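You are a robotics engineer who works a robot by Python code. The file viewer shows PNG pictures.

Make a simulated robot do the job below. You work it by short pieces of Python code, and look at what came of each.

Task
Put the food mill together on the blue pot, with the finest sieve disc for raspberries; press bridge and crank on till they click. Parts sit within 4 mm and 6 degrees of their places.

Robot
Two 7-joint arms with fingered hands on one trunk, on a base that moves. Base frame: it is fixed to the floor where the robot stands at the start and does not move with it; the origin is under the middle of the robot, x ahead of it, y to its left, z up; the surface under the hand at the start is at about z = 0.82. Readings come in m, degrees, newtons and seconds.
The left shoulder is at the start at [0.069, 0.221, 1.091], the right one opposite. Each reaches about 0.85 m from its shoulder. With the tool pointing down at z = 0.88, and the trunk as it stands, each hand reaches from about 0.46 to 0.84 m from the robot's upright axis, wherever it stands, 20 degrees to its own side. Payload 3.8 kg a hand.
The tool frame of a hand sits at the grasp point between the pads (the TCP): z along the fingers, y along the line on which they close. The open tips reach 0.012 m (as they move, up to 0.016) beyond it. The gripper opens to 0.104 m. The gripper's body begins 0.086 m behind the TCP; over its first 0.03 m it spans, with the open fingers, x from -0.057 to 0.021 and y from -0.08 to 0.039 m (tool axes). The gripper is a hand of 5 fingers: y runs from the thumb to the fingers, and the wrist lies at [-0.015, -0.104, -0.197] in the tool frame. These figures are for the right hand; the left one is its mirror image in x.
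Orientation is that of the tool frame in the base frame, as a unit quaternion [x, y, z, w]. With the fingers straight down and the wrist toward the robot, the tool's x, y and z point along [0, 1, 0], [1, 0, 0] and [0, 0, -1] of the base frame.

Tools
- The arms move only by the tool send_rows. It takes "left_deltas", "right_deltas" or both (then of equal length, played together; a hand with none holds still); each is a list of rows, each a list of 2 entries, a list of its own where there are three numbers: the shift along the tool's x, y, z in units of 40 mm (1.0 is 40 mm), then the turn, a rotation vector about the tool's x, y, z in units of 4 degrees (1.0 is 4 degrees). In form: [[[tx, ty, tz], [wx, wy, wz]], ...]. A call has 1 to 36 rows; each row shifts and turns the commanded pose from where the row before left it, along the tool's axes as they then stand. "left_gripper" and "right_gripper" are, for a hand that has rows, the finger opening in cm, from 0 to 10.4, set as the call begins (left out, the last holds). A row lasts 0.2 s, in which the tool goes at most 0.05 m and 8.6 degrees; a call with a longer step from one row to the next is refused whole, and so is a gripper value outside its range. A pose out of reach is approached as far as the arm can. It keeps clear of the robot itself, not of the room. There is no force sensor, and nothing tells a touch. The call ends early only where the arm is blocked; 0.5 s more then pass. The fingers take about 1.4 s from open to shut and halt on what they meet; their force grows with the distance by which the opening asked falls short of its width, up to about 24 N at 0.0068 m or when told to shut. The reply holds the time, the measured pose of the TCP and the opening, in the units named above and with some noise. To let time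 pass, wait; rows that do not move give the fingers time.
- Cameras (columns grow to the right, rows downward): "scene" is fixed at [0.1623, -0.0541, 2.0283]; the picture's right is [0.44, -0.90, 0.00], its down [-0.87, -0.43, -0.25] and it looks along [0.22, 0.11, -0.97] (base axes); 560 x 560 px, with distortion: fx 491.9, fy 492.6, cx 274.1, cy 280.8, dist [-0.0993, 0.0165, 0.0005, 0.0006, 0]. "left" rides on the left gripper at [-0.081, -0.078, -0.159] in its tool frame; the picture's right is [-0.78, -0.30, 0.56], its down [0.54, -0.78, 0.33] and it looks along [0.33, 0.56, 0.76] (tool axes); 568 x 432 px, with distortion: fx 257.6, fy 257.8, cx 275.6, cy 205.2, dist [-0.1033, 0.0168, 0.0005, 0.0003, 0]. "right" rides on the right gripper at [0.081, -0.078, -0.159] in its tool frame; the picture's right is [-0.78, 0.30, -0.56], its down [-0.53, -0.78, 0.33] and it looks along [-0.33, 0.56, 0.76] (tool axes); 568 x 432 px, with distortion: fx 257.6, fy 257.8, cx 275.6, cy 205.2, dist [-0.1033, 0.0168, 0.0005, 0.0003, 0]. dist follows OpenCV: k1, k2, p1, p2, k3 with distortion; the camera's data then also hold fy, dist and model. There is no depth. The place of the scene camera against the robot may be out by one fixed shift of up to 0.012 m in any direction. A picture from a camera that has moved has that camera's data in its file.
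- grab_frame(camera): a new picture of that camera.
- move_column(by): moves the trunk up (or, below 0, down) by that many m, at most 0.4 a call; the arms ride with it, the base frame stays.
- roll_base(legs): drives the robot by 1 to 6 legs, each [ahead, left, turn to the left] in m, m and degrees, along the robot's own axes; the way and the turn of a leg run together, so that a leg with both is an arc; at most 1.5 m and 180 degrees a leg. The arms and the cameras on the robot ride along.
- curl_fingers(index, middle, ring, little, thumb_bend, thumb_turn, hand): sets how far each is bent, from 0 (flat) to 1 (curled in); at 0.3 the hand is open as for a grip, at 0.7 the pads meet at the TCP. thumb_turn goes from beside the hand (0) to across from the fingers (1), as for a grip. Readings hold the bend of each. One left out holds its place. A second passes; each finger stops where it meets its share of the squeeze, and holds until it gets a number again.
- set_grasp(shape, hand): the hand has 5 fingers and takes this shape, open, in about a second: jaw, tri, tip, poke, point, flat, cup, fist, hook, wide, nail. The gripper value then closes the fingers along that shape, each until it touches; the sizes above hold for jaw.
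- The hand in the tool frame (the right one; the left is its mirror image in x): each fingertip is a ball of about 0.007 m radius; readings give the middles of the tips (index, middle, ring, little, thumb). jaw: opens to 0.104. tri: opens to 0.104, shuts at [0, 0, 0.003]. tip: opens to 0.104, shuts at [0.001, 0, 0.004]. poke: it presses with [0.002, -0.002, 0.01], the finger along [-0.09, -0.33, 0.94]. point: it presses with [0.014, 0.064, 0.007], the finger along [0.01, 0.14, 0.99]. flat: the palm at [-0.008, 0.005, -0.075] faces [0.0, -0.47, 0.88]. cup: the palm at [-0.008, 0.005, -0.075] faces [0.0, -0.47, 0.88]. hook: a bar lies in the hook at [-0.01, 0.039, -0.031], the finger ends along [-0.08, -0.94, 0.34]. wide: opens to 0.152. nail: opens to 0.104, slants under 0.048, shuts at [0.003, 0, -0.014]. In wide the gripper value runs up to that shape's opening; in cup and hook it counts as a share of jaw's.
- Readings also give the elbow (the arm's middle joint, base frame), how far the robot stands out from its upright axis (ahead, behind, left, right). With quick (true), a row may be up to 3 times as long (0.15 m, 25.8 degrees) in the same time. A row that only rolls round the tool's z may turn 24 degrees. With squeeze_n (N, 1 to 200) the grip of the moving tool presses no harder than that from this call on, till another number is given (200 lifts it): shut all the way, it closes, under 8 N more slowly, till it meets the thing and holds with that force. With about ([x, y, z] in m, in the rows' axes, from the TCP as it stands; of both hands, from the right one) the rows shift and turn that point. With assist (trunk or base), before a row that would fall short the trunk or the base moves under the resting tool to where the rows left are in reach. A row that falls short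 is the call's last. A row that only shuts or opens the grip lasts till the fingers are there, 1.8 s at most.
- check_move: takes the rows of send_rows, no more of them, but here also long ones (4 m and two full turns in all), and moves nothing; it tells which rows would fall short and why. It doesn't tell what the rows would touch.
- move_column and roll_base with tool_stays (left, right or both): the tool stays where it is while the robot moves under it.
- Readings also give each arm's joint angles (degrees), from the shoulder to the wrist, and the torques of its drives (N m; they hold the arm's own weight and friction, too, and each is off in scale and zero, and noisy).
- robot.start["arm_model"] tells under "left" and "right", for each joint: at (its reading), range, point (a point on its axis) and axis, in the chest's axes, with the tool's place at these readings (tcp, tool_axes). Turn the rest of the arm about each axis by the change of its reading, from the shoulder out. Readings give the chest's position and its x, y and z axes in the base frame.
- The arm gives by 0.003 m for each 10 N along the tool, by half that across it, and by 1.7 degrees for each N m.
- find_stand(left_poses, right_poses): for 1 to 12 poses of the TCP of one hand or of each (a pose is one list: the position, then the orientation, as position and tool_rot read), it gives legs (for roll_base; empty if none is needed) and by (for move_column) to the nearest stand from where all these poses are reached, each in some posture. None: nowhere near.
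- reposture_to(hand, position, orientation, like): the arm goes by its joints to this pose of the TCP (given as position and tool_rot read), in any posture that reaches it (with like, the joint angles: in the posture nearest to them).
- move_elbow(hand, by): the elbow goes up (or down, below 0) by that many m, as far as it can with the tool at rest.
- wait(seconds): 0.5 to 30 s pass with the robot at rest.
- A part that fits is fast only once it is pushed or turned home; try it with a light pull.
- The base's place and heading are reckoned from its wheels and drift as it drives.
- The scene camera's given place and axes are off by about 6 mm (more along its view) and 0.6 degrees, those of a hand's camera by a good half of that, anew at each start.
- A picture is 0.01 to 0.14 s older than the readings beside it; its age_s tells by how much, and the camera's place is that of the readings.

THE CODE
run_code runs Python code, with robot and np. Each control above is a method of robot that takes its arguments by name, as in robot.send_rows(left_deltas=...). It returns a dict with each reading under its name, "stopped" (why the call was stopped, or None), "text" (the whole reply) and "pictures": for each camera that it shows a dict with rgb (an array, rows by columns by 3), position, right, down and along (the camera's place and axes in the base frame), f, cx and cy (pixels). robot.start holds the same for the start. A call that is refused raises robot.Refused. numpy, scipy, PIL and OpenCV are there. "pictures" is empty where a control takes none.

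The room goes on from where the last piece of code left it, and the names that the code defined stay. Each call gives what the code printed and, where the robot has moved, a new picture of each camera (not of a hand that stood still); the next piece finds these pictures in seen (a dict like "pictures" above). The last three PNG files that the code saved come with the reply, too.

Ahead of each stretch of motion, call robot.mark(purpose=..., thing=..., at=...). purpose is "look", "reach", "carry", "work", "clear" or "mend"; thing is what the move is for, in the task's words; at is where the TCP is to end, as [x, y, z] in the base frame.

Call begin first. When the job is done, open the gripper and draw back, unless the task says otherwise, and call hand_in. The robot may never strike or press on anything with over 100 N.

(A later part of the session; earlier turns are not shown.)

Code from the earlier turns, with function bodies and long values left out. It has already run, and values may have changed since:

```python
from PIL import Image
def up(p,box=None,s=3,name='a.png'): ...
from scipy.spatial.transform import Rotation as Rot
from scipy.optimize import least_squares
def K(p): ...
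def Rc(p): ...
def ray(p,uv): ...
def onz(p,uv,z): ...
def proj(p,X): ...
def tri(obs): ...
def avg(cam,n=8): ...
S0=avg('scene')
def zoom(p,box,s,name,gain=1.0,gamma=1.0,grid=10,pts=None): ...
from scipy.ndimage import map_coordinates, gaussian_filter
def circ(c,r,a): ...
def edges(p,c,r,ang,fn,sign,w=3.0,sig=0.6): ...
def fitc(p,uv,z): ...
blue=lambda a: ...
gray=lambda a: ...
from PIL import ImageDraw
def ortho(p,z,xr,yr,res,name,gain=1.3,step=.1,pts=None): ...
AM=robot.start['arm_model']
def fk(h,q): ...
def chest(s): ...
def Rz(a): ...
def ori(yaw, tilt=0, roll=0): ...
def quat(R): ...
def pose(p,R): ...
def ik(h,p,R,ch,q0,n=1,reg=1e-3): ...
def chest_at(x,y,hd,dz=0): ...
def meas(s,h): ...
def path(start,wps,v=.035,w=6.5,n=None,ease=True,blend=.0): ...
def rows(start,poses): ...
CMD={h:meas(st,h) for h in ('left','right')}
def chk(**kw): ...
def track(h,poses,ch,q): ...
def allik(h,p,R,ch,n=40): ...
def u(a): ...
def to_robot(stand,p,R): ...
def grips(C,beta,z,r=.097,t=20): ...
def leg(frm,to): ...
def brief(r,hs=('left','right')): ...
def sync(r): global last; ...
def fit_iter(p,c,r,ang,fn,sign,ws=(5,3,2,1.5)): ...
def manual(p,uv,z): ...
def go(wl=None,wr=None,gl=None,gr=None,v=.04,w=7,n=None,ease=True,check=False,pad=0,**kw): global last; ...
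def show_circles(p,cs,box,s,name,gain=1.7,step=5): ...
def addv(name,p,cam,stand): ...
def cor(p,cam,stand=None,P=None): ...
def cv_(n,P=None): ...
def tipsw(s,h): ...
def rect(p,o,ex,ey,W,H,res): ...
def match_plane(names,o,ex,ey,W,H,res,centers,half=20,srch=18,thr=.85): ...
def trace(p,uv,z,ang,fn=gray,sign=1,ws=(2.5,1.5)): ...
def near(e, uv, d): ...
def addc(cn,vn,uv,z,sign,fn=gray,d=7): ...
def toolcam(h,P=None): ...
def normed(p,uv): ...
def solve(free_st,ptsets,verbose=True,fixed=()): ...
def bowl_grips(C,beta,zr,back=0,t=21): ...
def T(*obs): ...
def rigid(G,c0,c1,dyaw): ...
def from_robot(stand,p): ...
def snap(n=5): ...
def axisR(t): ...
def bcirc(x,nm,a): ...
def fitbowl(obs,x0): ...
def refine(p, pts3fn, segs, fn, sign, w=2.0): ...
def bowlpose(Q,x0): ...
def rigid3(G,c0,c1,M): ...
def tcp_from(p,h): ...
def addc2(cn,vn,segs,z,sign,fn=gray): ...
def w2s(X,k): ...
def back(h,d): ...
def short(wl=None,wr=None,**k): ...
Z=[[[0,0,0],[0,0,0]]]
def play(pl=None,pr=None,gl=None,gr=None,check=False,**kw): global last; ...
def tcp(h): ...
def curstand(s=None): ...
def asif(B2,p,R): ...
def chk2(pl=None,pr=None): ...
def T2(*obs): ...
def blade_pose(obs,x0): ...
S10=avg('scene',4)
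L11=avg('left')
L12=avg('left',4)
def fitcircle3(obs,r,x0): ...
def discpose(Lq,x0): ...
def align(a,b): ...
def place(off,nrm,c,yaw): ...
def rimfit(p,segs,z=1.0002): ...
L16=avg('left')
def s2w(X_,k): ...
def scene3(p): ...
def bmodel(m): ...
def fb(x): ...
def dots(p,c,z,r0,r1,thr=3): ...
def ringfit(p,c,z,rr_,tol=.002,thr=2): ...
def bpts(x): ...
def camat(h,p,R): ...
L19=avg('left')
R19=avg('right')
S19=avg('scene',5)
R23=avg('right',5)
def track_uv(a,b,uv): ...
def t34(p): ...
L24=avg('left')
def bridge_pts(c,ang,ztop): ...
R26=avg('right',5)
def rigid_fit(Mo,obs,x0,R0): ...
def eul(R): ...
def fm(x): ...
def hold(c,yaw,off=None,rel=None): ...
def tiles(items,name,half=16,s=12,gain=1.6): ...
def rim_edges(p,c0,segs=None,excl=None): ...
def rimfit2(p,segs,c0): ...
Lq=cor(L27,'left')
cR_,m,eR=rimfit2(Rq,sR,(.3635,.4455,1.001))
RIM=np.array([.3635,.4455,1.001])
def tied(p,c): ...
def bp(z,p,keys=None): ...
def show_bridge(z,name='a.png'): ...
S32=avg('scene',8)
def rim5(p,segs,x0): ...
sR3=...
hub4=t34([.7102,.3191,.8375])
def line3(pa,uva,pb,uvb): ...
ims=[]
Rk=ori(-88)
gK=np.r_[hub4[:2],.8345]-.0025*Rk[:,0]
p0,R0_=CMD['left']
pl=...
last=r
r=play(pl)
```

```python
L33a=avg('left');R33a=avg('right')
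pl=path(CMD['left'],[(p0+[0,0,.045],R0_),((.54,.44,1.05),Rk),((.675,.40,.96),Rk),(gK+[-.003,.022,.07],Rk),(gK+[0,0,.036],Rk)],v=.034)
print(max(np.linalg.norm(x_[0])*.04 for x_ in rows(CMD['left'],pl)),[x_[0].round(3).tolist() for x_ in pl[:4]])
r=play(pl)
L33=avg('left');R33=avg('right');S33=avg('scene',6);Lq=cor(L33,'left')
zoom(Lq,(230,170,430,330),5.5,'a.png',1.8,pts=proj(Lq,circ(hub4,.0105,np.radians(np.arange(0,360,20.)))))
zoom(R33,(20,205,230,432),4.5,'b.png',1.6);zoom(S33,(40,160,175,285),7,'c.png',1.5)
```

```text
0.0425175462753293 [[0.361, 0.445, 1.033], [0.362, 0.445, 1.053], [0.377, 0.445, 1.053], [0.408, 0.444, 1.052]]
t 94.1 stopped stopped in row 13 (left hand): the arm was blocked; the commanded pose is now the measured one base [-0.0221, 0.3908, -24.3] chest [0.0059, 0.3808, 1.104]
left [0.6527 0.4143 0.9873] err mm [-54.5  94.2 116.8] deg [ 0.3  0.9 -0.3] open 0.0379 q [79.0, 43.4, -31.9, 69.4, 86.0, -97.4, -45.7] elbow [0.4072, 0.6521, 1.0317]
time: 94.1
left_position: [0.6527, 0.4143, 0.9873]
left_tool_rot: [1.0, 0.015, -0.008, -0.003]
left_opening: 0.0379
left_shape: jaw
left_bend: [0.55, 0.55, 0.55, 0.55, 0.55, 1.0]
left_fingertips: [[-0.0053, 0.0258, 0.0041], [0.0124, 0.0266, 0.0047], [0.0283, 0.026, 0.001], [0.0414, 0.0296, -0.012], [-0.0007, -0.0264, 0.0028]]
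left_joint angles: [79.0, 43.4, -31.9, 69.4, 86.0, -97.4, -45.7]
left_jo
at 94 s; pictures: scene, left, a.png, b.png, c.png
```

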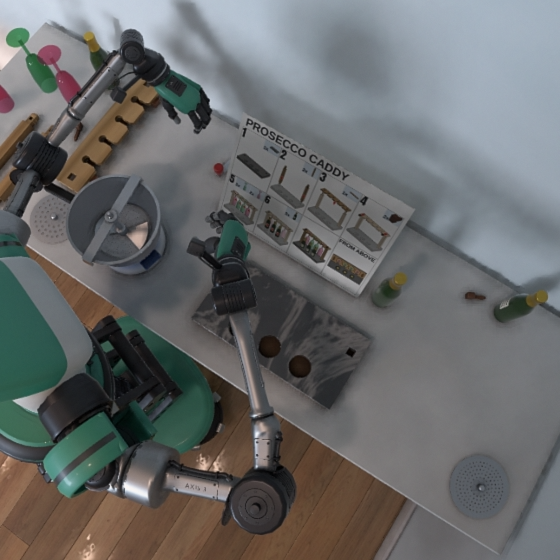

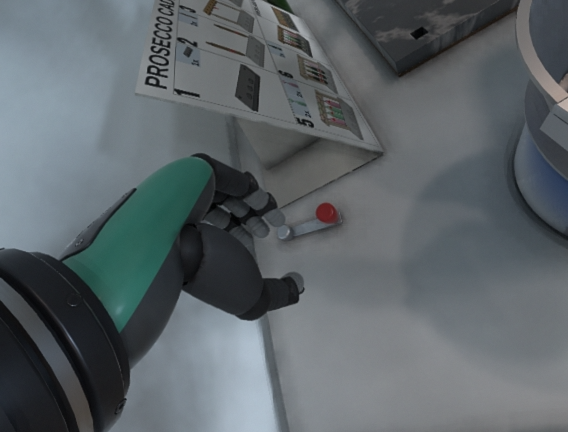

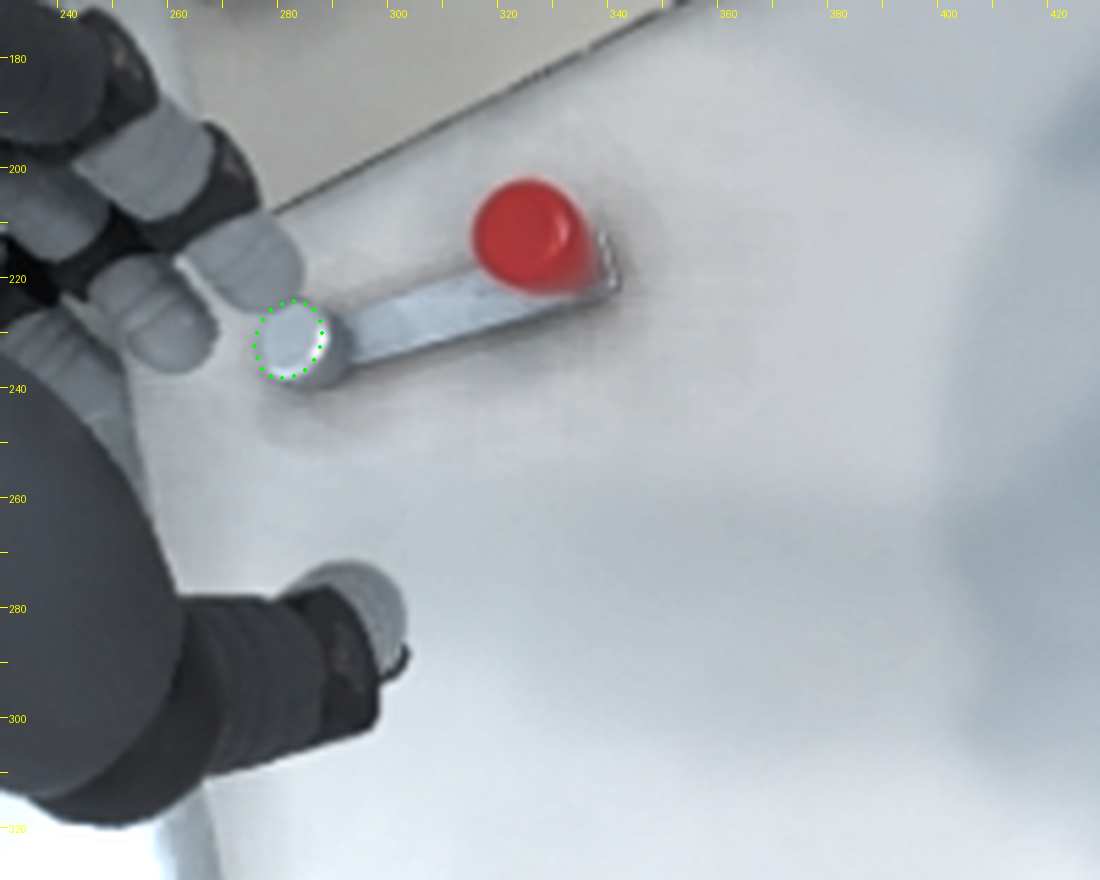

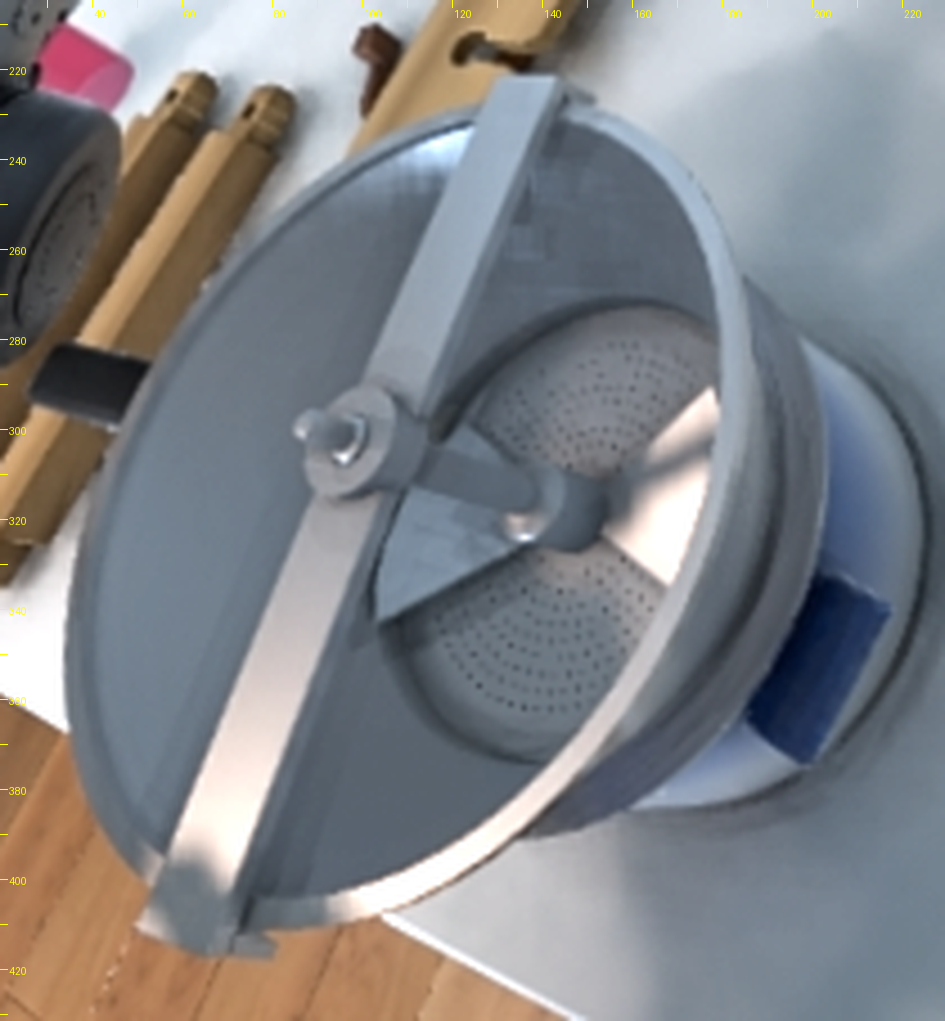

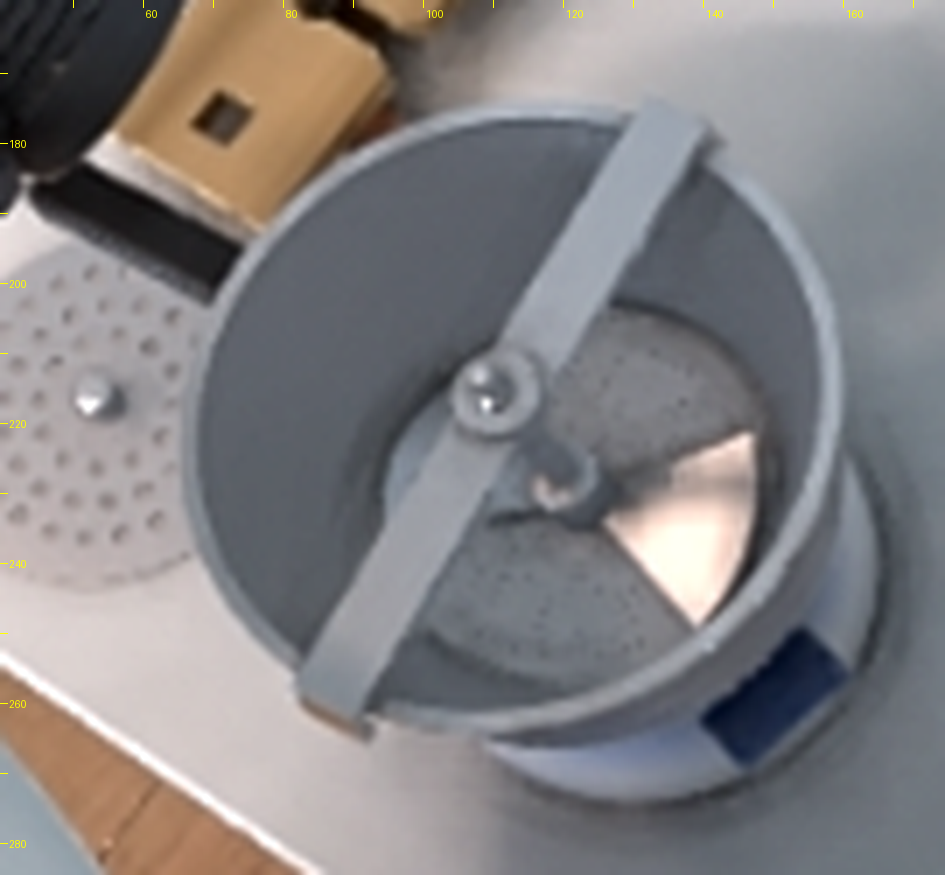

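```python
print(r['text'])
Sq=scene3(S33)
segS2=[[(68,212),(72,200),(80,190),(100,177.5),(120,175.8)],[(145,188),(152,198),(155.5,218),(150,237),(135,254),(110,261),(98,260)],[(80,251),(72,241),(67,222)]]
for nm,S_ in (('after bowl',S10),('before bridge',S19),('now',S33)):
    q=scene3(S_);e=refine(q,lambda a:circ(RIM,.1006,np.radians(a)),segS2,gray,1,2);print(nm,fitc(q,e,1.001))
pts=[(146,268.5),(160,255),(150,249),(139,262),(71,176),(53,216),(78,127),(20,160),(218,167),(243.5,113)]
print((track_uv(S19,S33,pts)-pts).round(2).T);print((track_uv(S0,S33,pts)-pts).round(2).T)
for nm,R_ in (('released',R33a),('now',R33)):
    x,m,n=rim5(cor(R_,'right'),sR3,np.r_[cR_,0,0]);print(nm,x[:3],np.degrees(x[3:]).round(2),round(m,2),n)
d=np.abs(S33['rgb'].astype(int)-S19['rgb']).max(2);up(np.hstack([S19['rgb'][:300,:260],S33['rgb'][:300,:260],np.dstack([np.clip(d*3,0,255).astype(np.uint8)]*3)[:300,:260]]),None,2,'a.png')
up(np.clip(np.hstack([R33a['rgb'][200:432,10:230],R33['rgb'][200:432,10:230]])*1.5,0,255).astype(np.uint8),None,3.2,'b.png')
```

```text
time: 94.1
left_position: [0.6527, 0.4143, 0.9873]
left_tool_rot: [1.0, 0.015, -0.008, -0.003]
left_opening: 0.0379
left_shape: jaw
left_bend: [0.55, 0.55, 0.55, 0.55, 0.55, 1.0]
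left_fingertips: [[-0.0053, 0.0258, 0.0041], [0.0124, 0.0266, 0.0047], [0.0283, 0.026, 0.001], [0.0414, 0.0296, -0.012], [-0.0007, -0.0264, 0.0028]]
left_joint angles: [79.0, 43.4, -31.9, 69.4, 86.0, -97.4, -45.7]
left_joint torques: [12.8, 1.0, 6.05, 3.5, 0.47, 0.62, -0.12]
left_elbow: [0.4072, 0.6521, 1.0317]
right_position: [0.4099, 0.219, 1.0799]
right_tool_rot: [0.701, 0.586, 0.279, -0.297]
right_opening: 0.0349
right_shape: jaw
right_bend: [0.56, 0.56, 0.56, 0.56, 0.57, 1.0]
right_fingertips: [[0.0066, 0.0255, 0.0043], [-0.0114, 0.0244, 0.0045], [-0.028, 0.025, 0.0004], [-0.0421, 0.028, -0.0122], [-0.0005, -0.0263, 0.0034]]
right_joint angles: [120.1, 54.0, -90.4, 117.8, -75.5, 43.8, -111.6]
right_joint torques: [8.54, -1.91, 5.38, -0.6, -0.09, -1.28, -0.13]
right_elbow: [0.0332, -0.1137, 1.1598]
left joints allow a turn about the tool's z of: [40.0, -200.0]
trunk travel left (down, up): [-0.179, 0.277]
robot x, y, heading: [-0.0221, 0.3908, -24.3]
stands out: [0.673, 0.36, 0.48, 0.503]
chest position: [0.0059, 0.3808, 1.104]
chest axes: [[0.8944, -0.4002, -0.1999], [0.4084, 0.9128, -0.0002], [0.1825, -0.0814, 0.9798]]
stopped in row 13 (left hand): the arm was blocked; the commanded pose is now the measured one
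after bowl (array([0.3636, 0.4438, 0.1003]), np.float64(0.00018421038910665377))
before bridge (array([0.3635, 0.4437, 0.1004]), np.float64(0.00019515481728463874))
now (array([0.3638, 0.4406, 0.1007]), np.float64(0.00031594402175842695))
[[  0.28   0.36   0.55   0.7  -60.47  -0.01  -2.32 -16.19   0.18   0.11]
 [  0.31   0.27   1.11   0.77 -24.26  -0.01 -11.96  48.71  -0.13   0.01]]
[[ -49.92   -2.93  -23.34 -104.72  -24.19   -6.48   -1.1    14.82   -0.04  -46.97]
 [ 222.92  189.95   80.25  199.29  -28.91  -12.82  -13.63  -25.82   -0.46  -51.11]]
released [0.3659 0.442  0.9987] [-0.22  0.12] 0.27 74
now [0.3653 0.4376 1.0026] [0.4  1.57] 0.43 71
at 94 s; pictures: a.png, b.png
```

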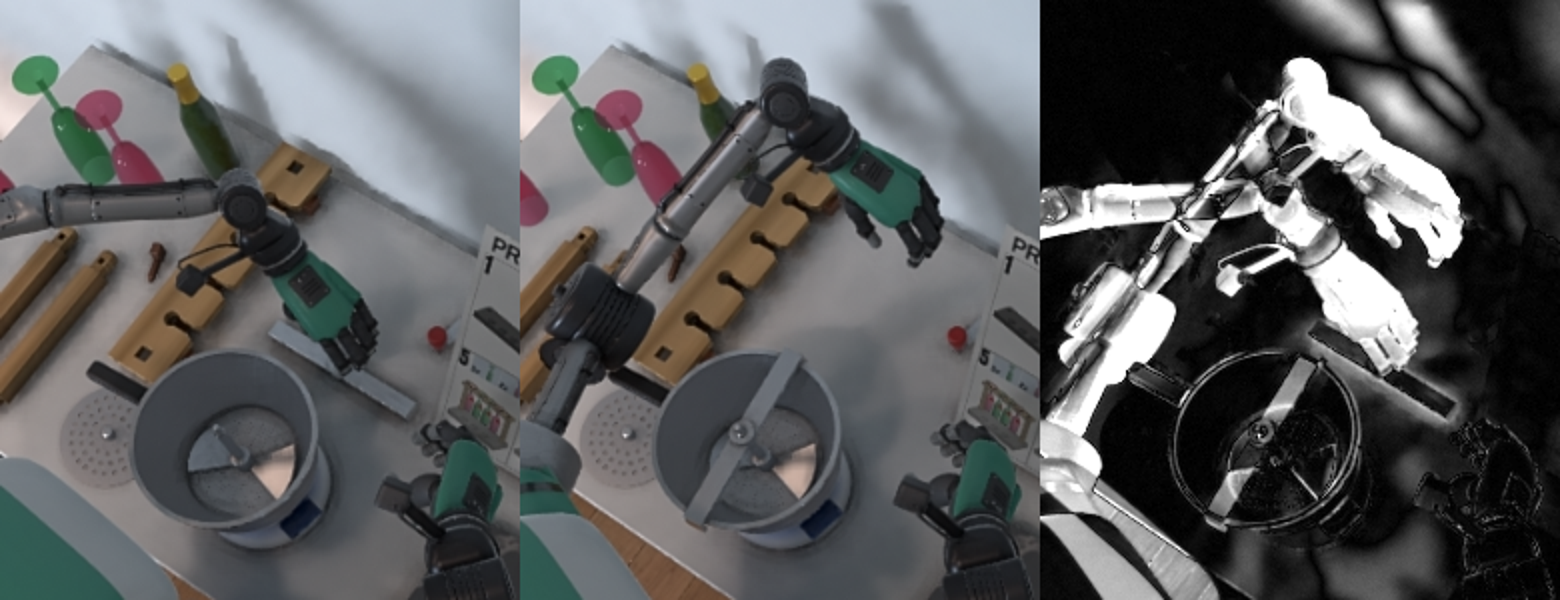

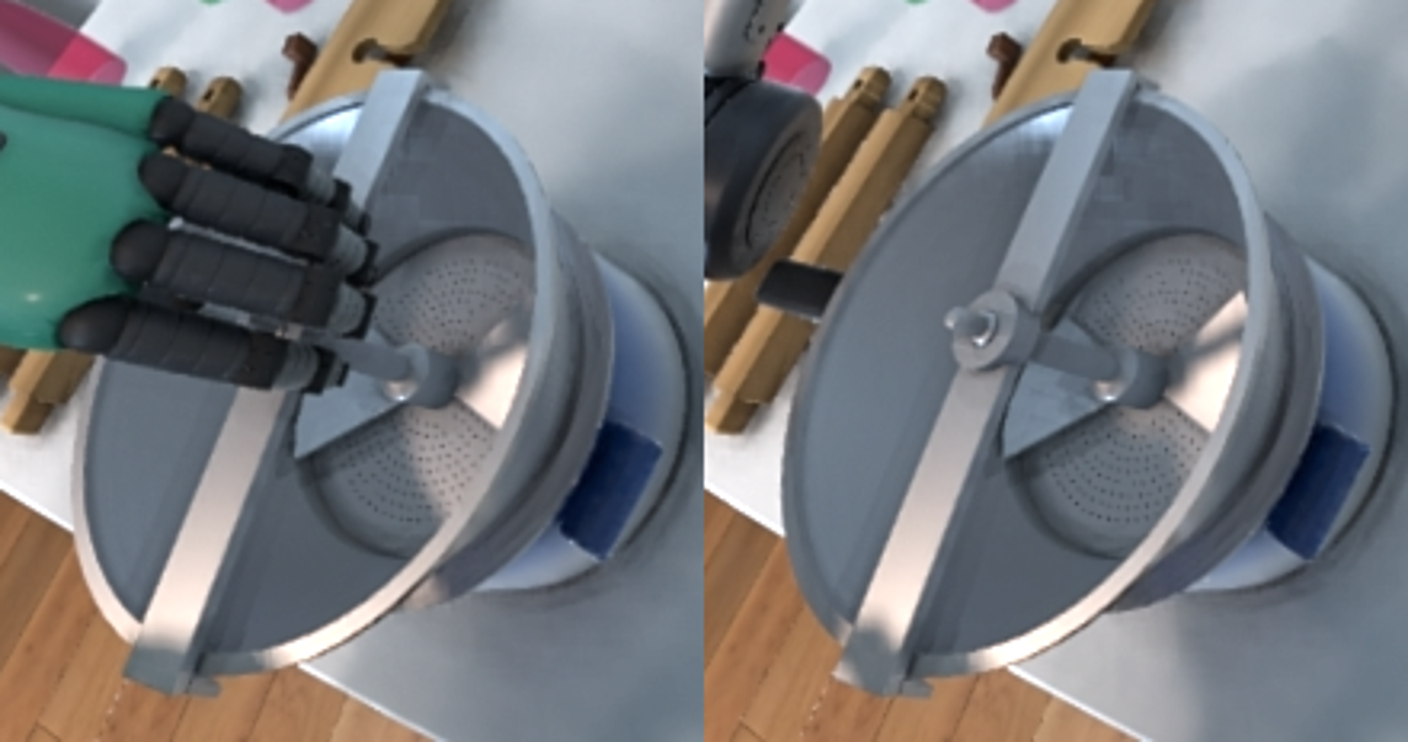

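```python
aa=np.radians(np.arange(0,360,10.))
OBST=np.vstack([circ((.364,.442,1.001),.107,aa),[[x_,.442,1.008] for x_ in np.arange(.25,.48,.02)],[[.364,.442,1.026]],[[.364+dx,y_,.976] for y_ in np.arange(.56,.665,.02) for dx in (-.012,.012)]])
def segd(a,b):
    t=np.clip((OBST-a)@(b-a)/((b-a)@(b-a)),0,1);return np.linalg.norm(OBST-a-t[:,None]*(b-a),axis=1).min()
def clear(pts): return min(segd(pts[1],pts[3])-.055,np.linalg.norm(OBST-pts[3],axis=1).min()-.075,segd(pts[3],pts[5])-.04)
def ik_el(h,p,R,ch,q0,zel):
    cp_,cR_=ch;pl=cR_.T@(np.array(p)-cp_);Rl=cR_.T@R;rg=np.array(AM[h]['range']);q0=np.clip(q0,rg[:,0]+3,rg[:,1]-3)
    def f(q):
        a,b,P=fk(h,q);return np.r_[(a-pl)*100,Rot.from_matrix(b@Rl.T).as_rotvec()*20,((cR_@P[3]+cp_)[2]-zel)*3,1e-4*(q-q0)]
    s=least_squares(f,q0,bounds=(rg[:,0]+2,rg[:,1]-2),max_nfev=80);return np.linalg.norm(s.fun[:6]),s.x,fk(h,s.x)[2]@cR_.T+cp_
ch=chest(last);q0=np.array(last['left_joint angles'])
print('now',clear(fk('left',q0)[2]@ch[1].T+ch[0]))
for stand in [None,(.03,.45,-24),(.04,.55,-30)]:
  c_=ch if stand is None else chest_at(*stand)
  for yaw,ro in [(-88,0),(-75,8),(-65,12)]:
    R=ori(yaw,0,ro);g=np.r_[hub4[:2],.8345]-.0025*R[:,0];out=[]
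    for zel in (1.05,1.1,1.15,1.25):
        e,q_,P=ik_el('left',g,R,c_,np.array([110,40,-80,60,100,-60,-60.]),zel);out.append('%s %s c=%.3f e=%.2f'%(P[3].round(2),q_[:4].round(),clear(P),e))
    print(stand,yaw,ro);print('    '+'\n    '.join(out))
```

```text
now -0.009219405475925521
None -88 0
    [0.42 0.57 1.05] [ 90.  29. -74.  37.] c=-0.017 e=0.00
    [0.43 0.56 1.1 ] [ 106.   27. -122.   37.] c=0.027 e=0.00
    [0.42 0.55 1.11] [ 108.   26. -130.   37.] c=0.034 e=0.01
    [0.42 0.55 1.11] [ 108.   26. -130.   37.] c=0.034 e=0.03
None -75 8
    [0.42 0.63 1.05] [ 89.  41. -80.  63.] c=0.009 e=0.00
    [0.42 0.62 1.1 ] [ 105.   41. -108.   63.] c=0.054 e=0.00
    [0.42 0.6  1.15] [ 118.   34. -136.   63.] c=0.080 e=0.00
    [0.42 0.58 1.16] [ 122.   30. -145.   63.] c=0.085 e=0.01
None -65 12
    [0.41 0.64 1.05] [ 89.  44. -81.  72.] c=0.007 e=0.00
    [0.42 0.64 1.1 ] [ 105.   43. -106.   72.] c=0.056 e=0.00
    [0.42 0.61 1.15] [ 119.   37. -131.   72.] c=0.073 e=0.00
    [0.41 0.59 1.18] [ 125.   31. -145.   72.] c=0.079 e=0.01
(0.03, 0.45, -24) -88 0
    [0.47 0.64 1.05] [ 92.  33. -82.  56.] c=0.032 e=0.00
    [0.48 0.64 1.1 ] [ 106.   32. -111.   56.] c=0.066 e=0.00
    [0.47 0.61 1.14] [ 117.   26. -136.   57.] c=0.082 e=0.00
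    [0.47 0.61 1.14] [ 117.   26. -136.   57.] c=0.082 e=0.02
(0.03, 0.45, -24) -75 8
    [0.47 0.68 1.05] [ 91.  40. -83.  74.] c=0.032 e=0.00
    [0.47 0.67 1.1 ] [ 106.   39. -107.   74.] c=0.066 e=0.00
    [0.47 0.65 1.15] [ 119.   33. -129.   74.] c=0.092 e=0.00
    [0.46 0.62 1.18] [ 127.   26. -145.   74.] c=0.099 e=0.00
(0.03, 0.45, -24) -65 12
    [0.47 0.68 1.05] [ 91.  41. -85.  81.] c=0.032 e=0.00
    [0.47 0.68 1.1 ] [ 106.   40. -106.   81.] c=0.066 e=0.00
    [0.47 0.66 1.15] [ 119.   35. -127.   81.] c=0.092 e=0.00
    [0.46 0.62 1.19] [ 129.   26. -145.   81.] c=0.098 e=0.00
(0.04, 0.55, -30) -88 0
    [0.5  0.67 1.05] [ 92.  28. -82.  52.] c=0.039 e=0.00
    [0.5  0.66 1.1 ] [ 106.   27. -112.   52.] c=0.067 e=0.00
    [0.49 0.64 1.14] [ 115.   21. -136.   52.] c=0.082 e=0.00
    [0.49 0.64 1.14] [ 115.   21. -136.   52.] c=0.082 e=0.02
(0.04, 0.55, -30) -75 8
    [0.5  0.7  1.05] [ 92.  34. -84.  69.] c=0.046 e=0.00
    [0.5  0.69 1.1 ] [ 106.   33. -107.   69.] c=0.071 e=0.00
    [0.5  0.67 1.15] [ 118.   27. -131.   69.] c=0.090 e=0.00
    [0.48 0.65 1.18] [ 125.   20. -145.   69.] c=0.100 e=0.01
(0.04, 0.55, -30) -65 12
    [0.5  0.7  1.05] [ 92.  34. -85.  75.] c=0.046 e=0.00
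    [0.5  0.69 1.1 ] [ 106.   33. -106.   75.] c=0.071 e=0.00
    [0.5  0.67 1.15] [ 118.   28. -128.   75.] c=0.090 e=0.00
    [0.48 0.64 1.19] [ 127.   19. -145.   75.] c=0.104 e=0.00
at 94 s; pictures: none, as the robot has not moved
```

```python
Rk=ori(-75,0,8);gK=np.r_[hub4[:2],.8350]-.0025*Rk[:,0]
robot.mark(purpose='mend',thing='crank',at=[float(x) for x in gK])
r=robot.move_elbow(hand='left',by=.2);last=r;CMD['left']=tcp('left');brief(r,['left'])
ch=chest(r);print(clear(fk('left',r['left_joint angles'])[2]@ch[1].T+ch[0]))
R34=avg('right');S34=avg('scene',8);L34=avg('left',5)
def rim5(p,segs,x0,ws=(3,1.5)):
    x=np.array(x0,float);x,m=fitbowl([(p,'c',np.vstack(segs))],x)
    for w in ws:
        e=refine(p,lambda a:bcirc(x,'c',a),segs,gray,1,w);x,m=fitbowl([(p,'c',e)],x)
    return x,m,e
zoom(R34,(20,205,230,432),4.5,'a.png',1.6);zoom(S34,(35,160,175,285),7,'c.png',1.5)
```

```text
t 96.9 stopped None base [-0.0222, 0.3908, -24.3] chest [0.0051, 0.3822, 1.1064]
left [0.6511 0.414  0.986 ] err mm [ 0.7  1.4 -0.9] deg [ 0.1 -0.  -0. ] open 0.0379 q [141.0, 45.9, -142.1, 69.5, 156.3, -63.6, -65.9] elbow [0.3779, 0.6727, 1.2195]
0.12183045202833623
at 97 s; pictures: scene, a.png, c.png
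```

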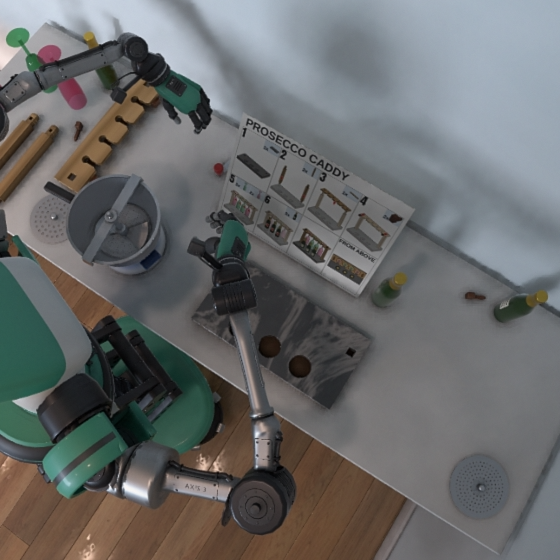

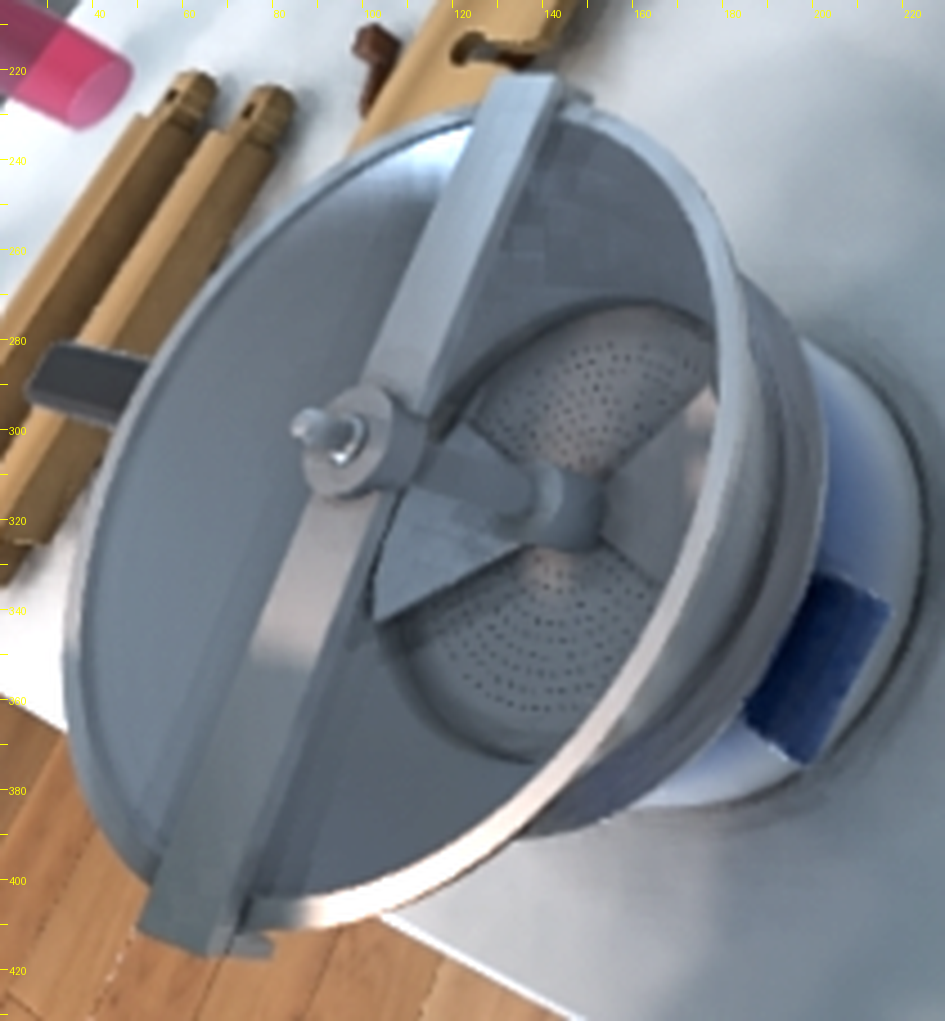

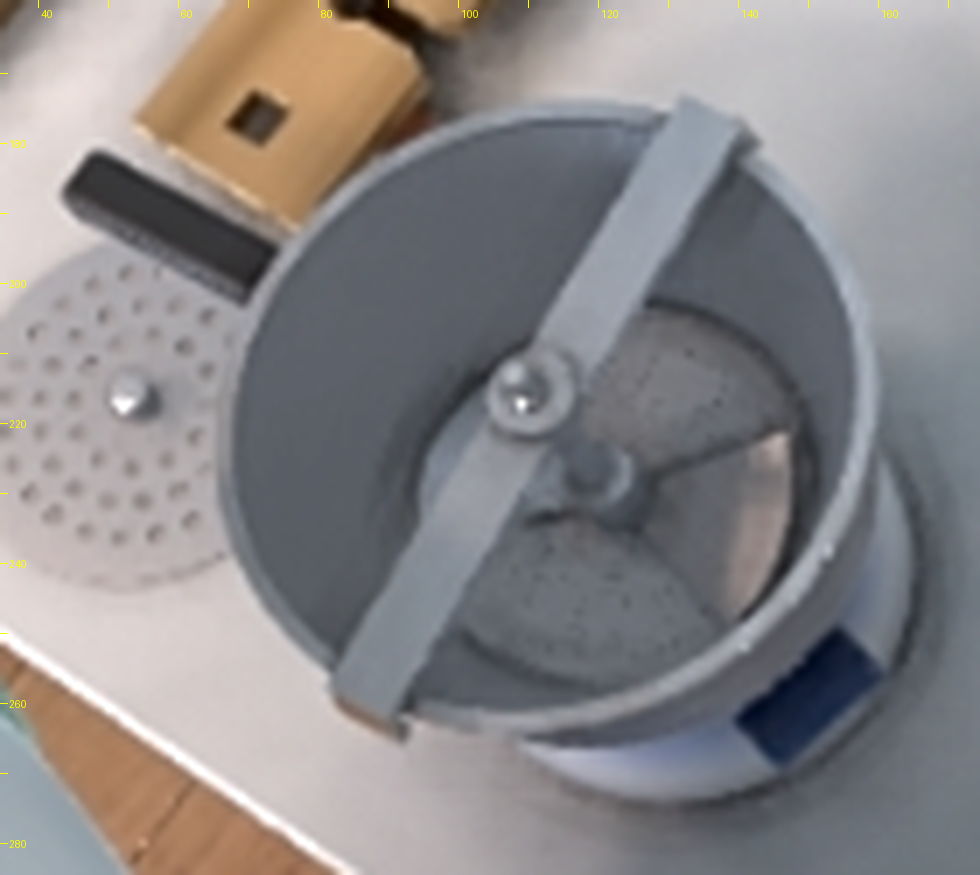

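```python
def shift_patch(a,b,c,half=7,up_=8):
    g=lambda p:(p['rgb'][...,2].astype(np.float32)-p['rgb'][...,0])
    return track_uv(a,b,[c])[0]-c
bg=[(60,224),(102,212),(78,228),(345,329),(283,115),(259,193),(312,355),(410,72)]
pp=[(217,340),(199,374),(206,333),(186,365)]
for nm,a in (('R23',R23),('R26',R26),('R33a',R33a)):
    print(nm,'bg',(track_uv(a,R34,bg)-bg).round(1).tolist());
zoom(R26,(170,320,230,390),8,'a.png',1.6,grid=5);zoom(R34,(170,320,230,390),8,'b.png',1.6,grid=5)
A_=np.array(Image.open('a.png'));B_=np.array(Image.open('b.png'));Image.fromarray(np.hstack([A_,B_])).save('a.png')
zoom(S19,(105,235,175,285),8,'b.png',1.5,grid=5);A_=np.array(Image.open('b.png'));zoom(S34,(105,235,175,285),8,'b.png',1.5,grid=5);B_=np.array(Image.open('b.png'));Image.fromarray(np.hstack([A_,B_])).save('b.png')
# pot handle outer edges in the scene pictures, sub-pixel
def edge_along(p,a,b,fn=blue,w=2.5):
    a=np.array(a,float);b=np.array(b,float);n=np.array([-(b-a)[1],(b-a)[0]]);n/=np.linalg.norm(n);t=np.arange(-w,w+.01,.05);img=gaussian_filter(fn(p['rgb'].astype(float)),.5)
    prof=np.mean([map_coordinates(img,[(q+t[:,None]*n)[:,1],(q+t[:,None]*n)[:,0]],order=3) for q in np.linspace(a,b,15)],0);g=np.abs(np.gradient(prof));g=np.where(g>.5*g.max(),g,0);return (g*t).sum()/g.sum(),n
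for S_,nm in ((S0,'start'),(S10,'bowl on'),(S19,'blade in'),(S32,'pull'),(S34,'now')):
    print(nm,[round(edge_along(S_,a,b,gray)[0],2) for a,b in (((148,267),(158,257)),((155,250.5),(159,254)),((141,263.5),(145,267.5)))])
```

```text
R23 bg [[0.1, 0.1], [-0.1, -0.1], [0.0, 0.1], [0.3, 0.1], [0.3, -0.1], [0.2, -0.0], [1.3, -0.4], [0.6, -0.3]]
R26 bg [[0.2, 0.1], [0.1, -0.0], [0.1, 0.1], [0.1, -0.2], [0.1, -0.0], [0.3, -0.1], [3.9, -9.0], [0.3, -0.3]]
R33a bg [[-0.1, 0.2], [-0.1, -0.2], [0.0, 0.0], [0.1, -0.2], [0.2, -0.1], [-0.2, -0.2], [0.2, 0.2], [0.2, -0.4]]
start [np.float64(0.63), np.float64(-0.22), np.float64(0.44)]
bowl on [np.float64(0.7), np.float64(-0.38), np.float64(0.88)]
blade in [np.float64(0.77), np.float64(-0.38), np.float64(0.88)]
pull [np.float64(0.66), np.float64(-0.34), np.float64(0.78)]
now [np.float64(0.73), np.float64(-0.58), np.float64(0.72)]
at 97 s; pictures: a.png, b.png
```

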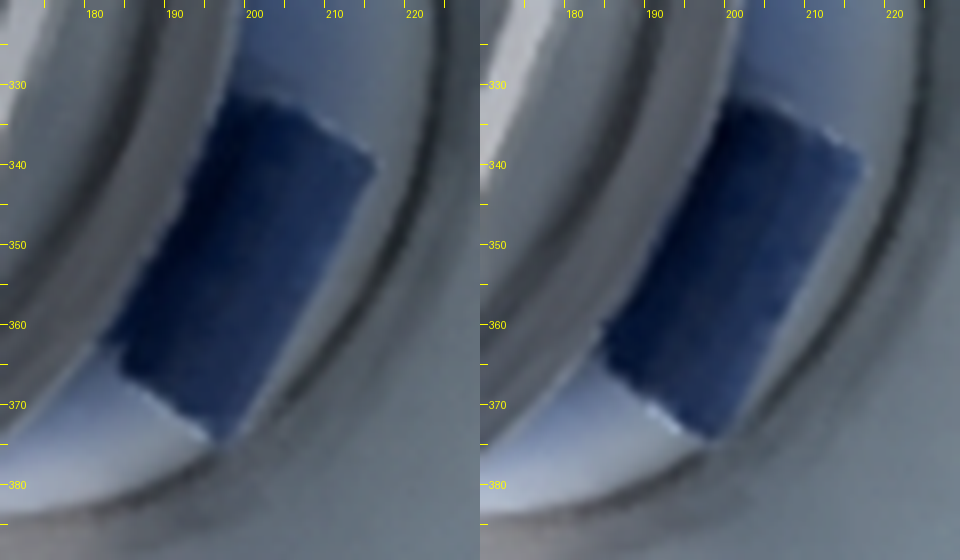

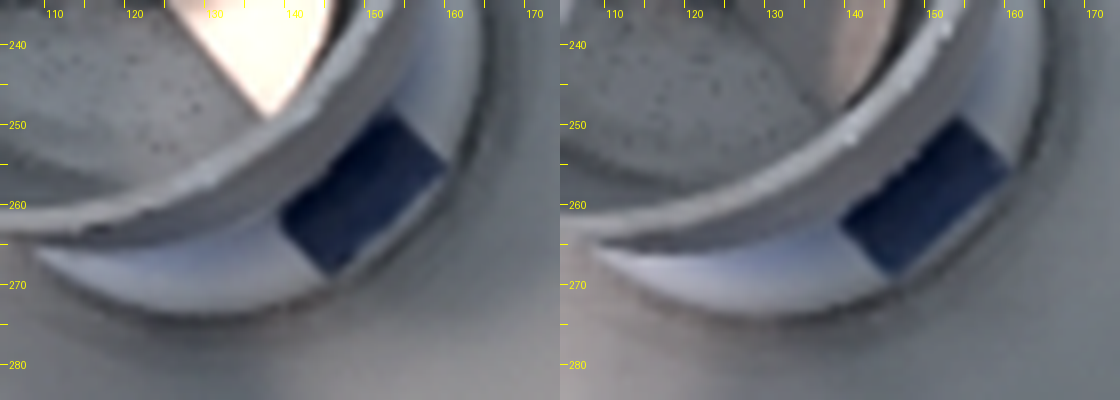

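```python
Lq=cor(L34,'left');print(onz(cor(L33,'left'),(282.3,231.3),.8375),hub4)
pl=path(CMD['left'],[(gK+[-.015,.035,.085],ori(-80,0,5)),(gK+[0,0,.036],Rk)],v=.03)
t=track('left',pl+[(gK,Rk)],chest(last),last['left_joint angles']);print([round(clear(x_[2]),3) for x_ in t],t[-1][1].round(),t[-1][2][3],chk2(pl+[(gK,Rk)]))
robot.mark(purpose='reach',thing='crank',at=[float(x) for x in gK])
r=play(pl)
if r:
    ch=chest(r);print('clear',clear(fk('left',r['left_joint angles'])[2]@ch[1].T+ch[0]))
    L35=avg('left');Lq=cor(L35,'left')
    zoom(Lq,(230,170,430,330),5.5,'a.png',1.8,pts=proj(Lq,circ(hub4,.0105,np.radians(np.arange(0,360,20.)))))
```

```text
[0.7091 0.3207 0.8375] [0.7097 0.3202 0.8375]
[np.float64(0.12), np.float64(0.117), np.float64(0.113), np.float64(0.108), np.float64(0.103), np.float64(0.098), np.float64(0.095), np.float64(0.085)] [ 120.   31. -142.   62.  157.  -33.  -60.] [0.4173 0.5881 1.1599] every row is in reach
t 98.7 stopped None base [-0.0221, 0.3908, -24.3] chest [0.0093, 0.38, 1.0976]
left [0.7069 0.3213 0.8714] err mm [-0.4  1.7  0.7] deg [ 0.1  0.  -0.2] open 0.0379 q [117.4, 39.5, -121.7, 65.3, 129.4, -41.6, -44.3] elbow [0.4194, 0.6189, 1.139]
clear 0.07660653245955423
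at 99 s; pictures: scene, left, a.png
```

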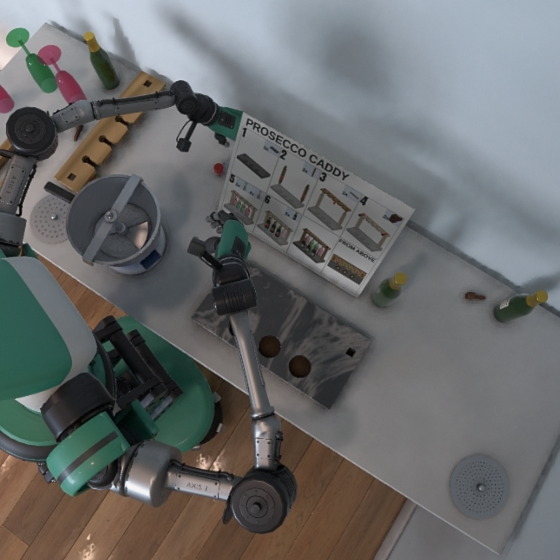

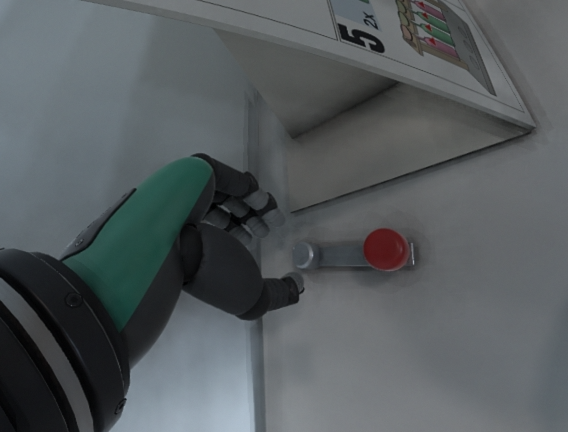

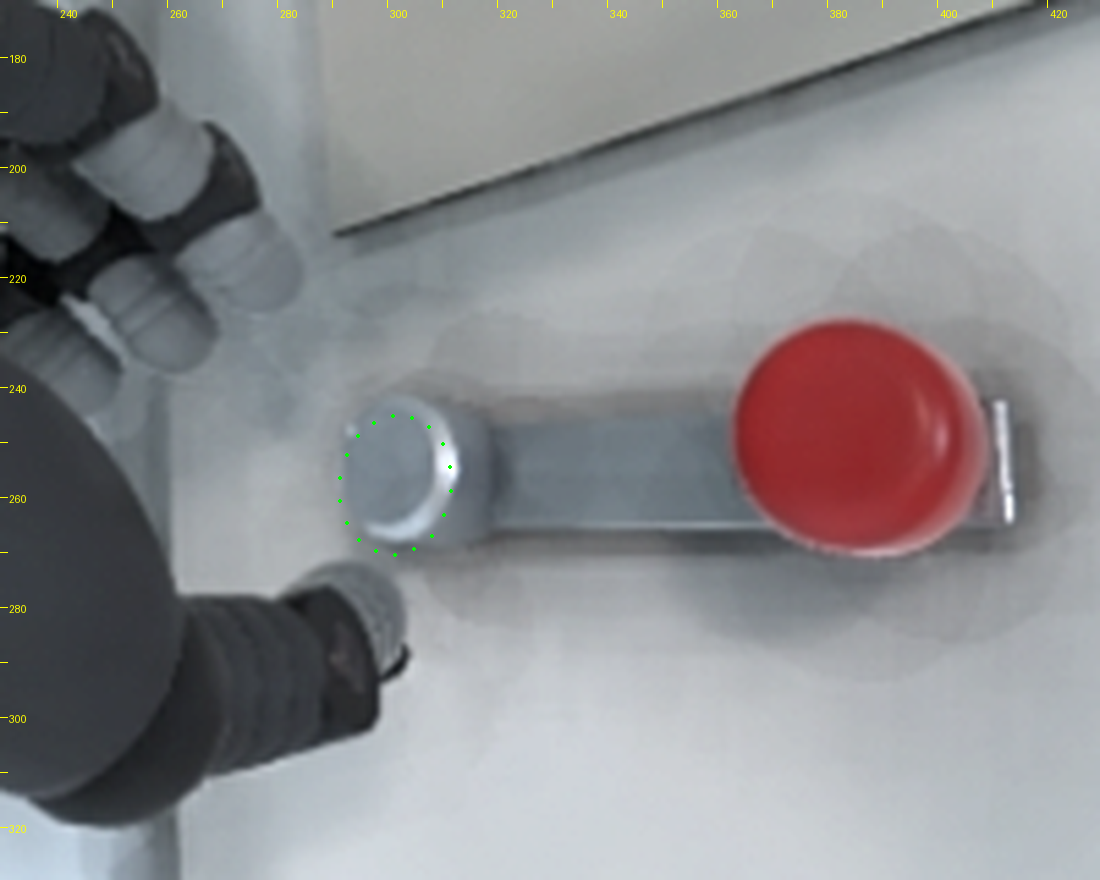

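```python
hb=onz(Lq,(301.7,254.7),.837);print(hb,manual(Lq,[(291,256),(294,245.5),(303,241.7),(311,247),(313,256),(309,265),(300,268),(293,264)],.836))
err=tcp('left')[0]-CMD['left'][0];print(err*1000)
gK=np.r_[hb[:2],.8305]-.0025*Rk[:,0]-.0038*Rk[:,2]
r=play(path(CMD['left'],[(gK-np.r_[err[:2]*.6,0],Rk)],v=.016))
print((tcp('left')[0]-gK)*1000);ch=chest(r);print('clear',clear(fk('left',r['left_joint angles'])[2]@ch[1].T+ch[0]))
L36a=avg('left',4)
r=robot.send_rows(left_deltas=Z*5,left_gripper=.9,squeeze_n=22);last=r
brief(r,['left']);print(r['left_fingertips'],r['left_bend'])
L36=avg('left',5);zoom(L36a,(220,190,420,310),5.5,'a.png',2);zoom(L36,(220,190,420,310),5.5,'b.png',2)
```

```text
[0.709  0.3179 0.837 ] [0.7099 0.3177 0.0115]
[-0.691   0.7929 -0.3928]
t 99.7 stopped None base [-0.0221, 0.3908, -24.3] chest [0.0092, 0.3801, 1.0976]
left [0.7083 0.3191 0.8339] err mm [ 1.8  2.5 -0. ] deg [ 0.1  0.  -0.2] open 0.0377 q [112.4, 38.7, -120.3, 63.7, 128.5, -38.6, -45.7] elbow [0.4212, 0.6153, 1.1181]
[ 0.4481  0.7225 -1.1141]
clear 0.06515762086054247
t 101.5 stopped None base [-0.0221, 0.3908, -24.3] chest [0.0092, 0.38, 1.0976]
left [0.7081 0.3192 0.8336] err mm [ 1.6  2.6 -0.3] deg [ 0.1  0.  -0.2] open 0.015 q [112.4, 38.7, -120.3, 63.8, 128.5, -38.7, -45.7] elbow [0.4212, 0.6153, 1.1181]
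[[-0.0057, 0.0139, 0.0044], [0.0111, 0.0154, 0.0046], [0.0278, 0.0099, 0.0017], [0.0416, 0.0108, -0.0118], [-0.0009, -0.0137, 0.0021]] [0.65, 0.64, 0.68, 0.69, 0.64, 1.0]
at 102 s; pictures: scene, left, a.png, b.png
```

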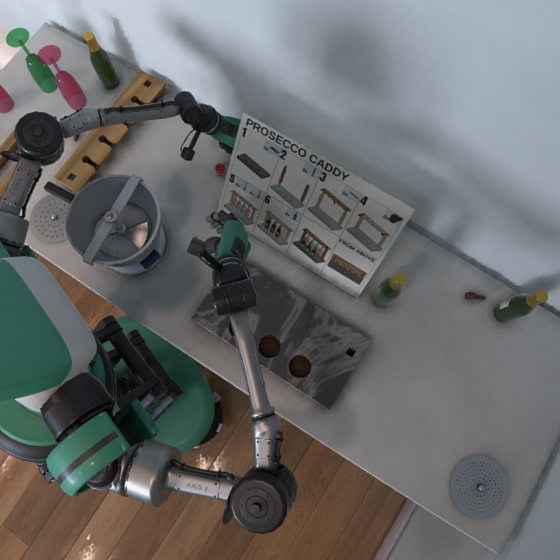

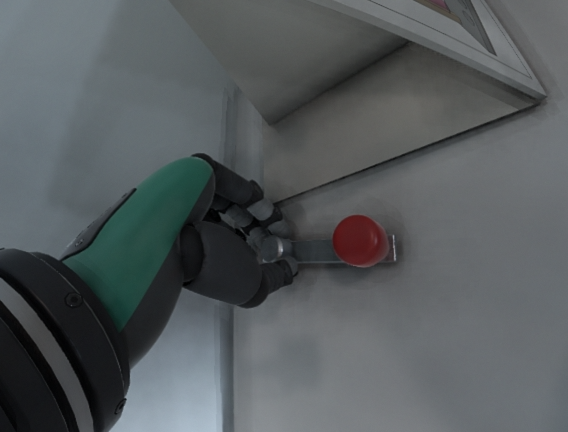

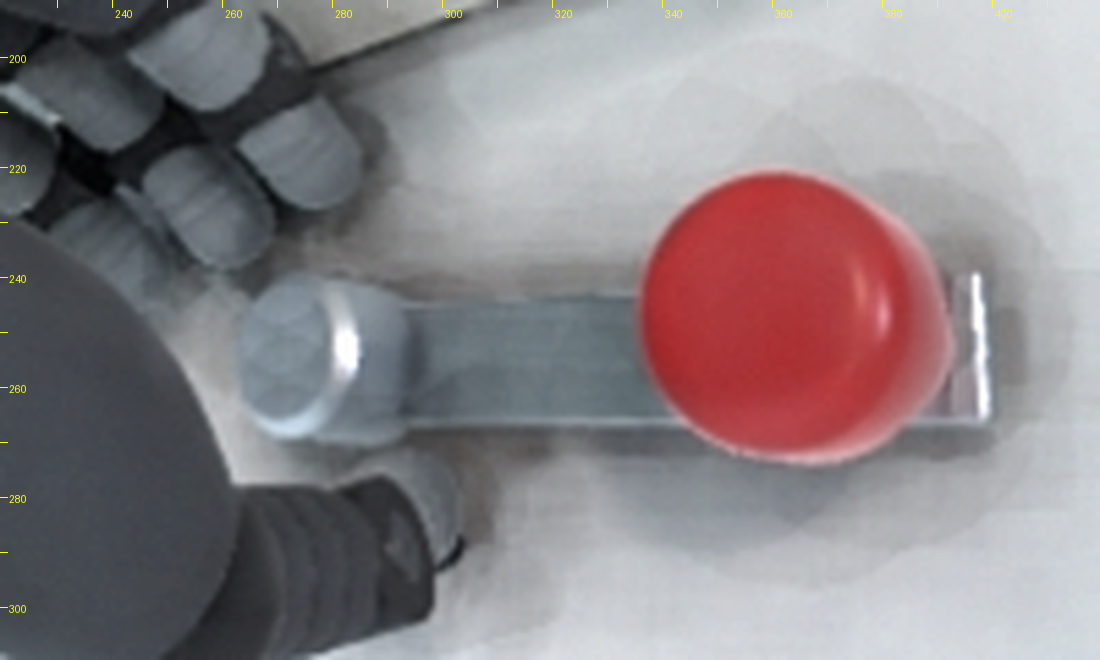

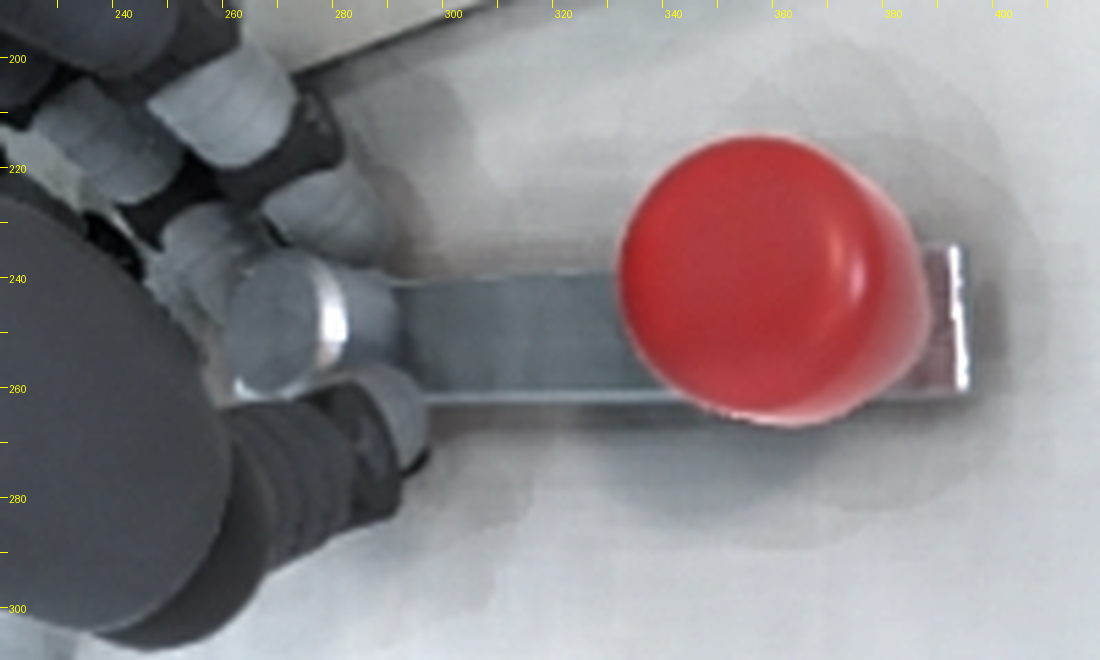

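```python
import inspect
La=avg('left',4);Ra=avg('right',4);Sa=avg('scene',4)
Image.fromarray(La['rgb']).resize((1136,864),Image.LANCZOS).save('a.png')
Image.fromarray(Ra['rgb']).resize((1136,864),Image.LANCZOS).save('b.png')
Image.fromarray(Sa['rgb']).resize((1120,1120),Image.LANCZOS).save('c.png')
print(tcp('left'))
```

```text
(array([0.7064, 0.318 , 0.8325]), array([[ 0.9567,  0.2563,  0.1376],
       [ 0.2536, -0.9666,  0.0373],
       [ 0.1426, -0.0008, -0.9898]]))
at 102 s; pictures: a.png, b.png, c.png
```

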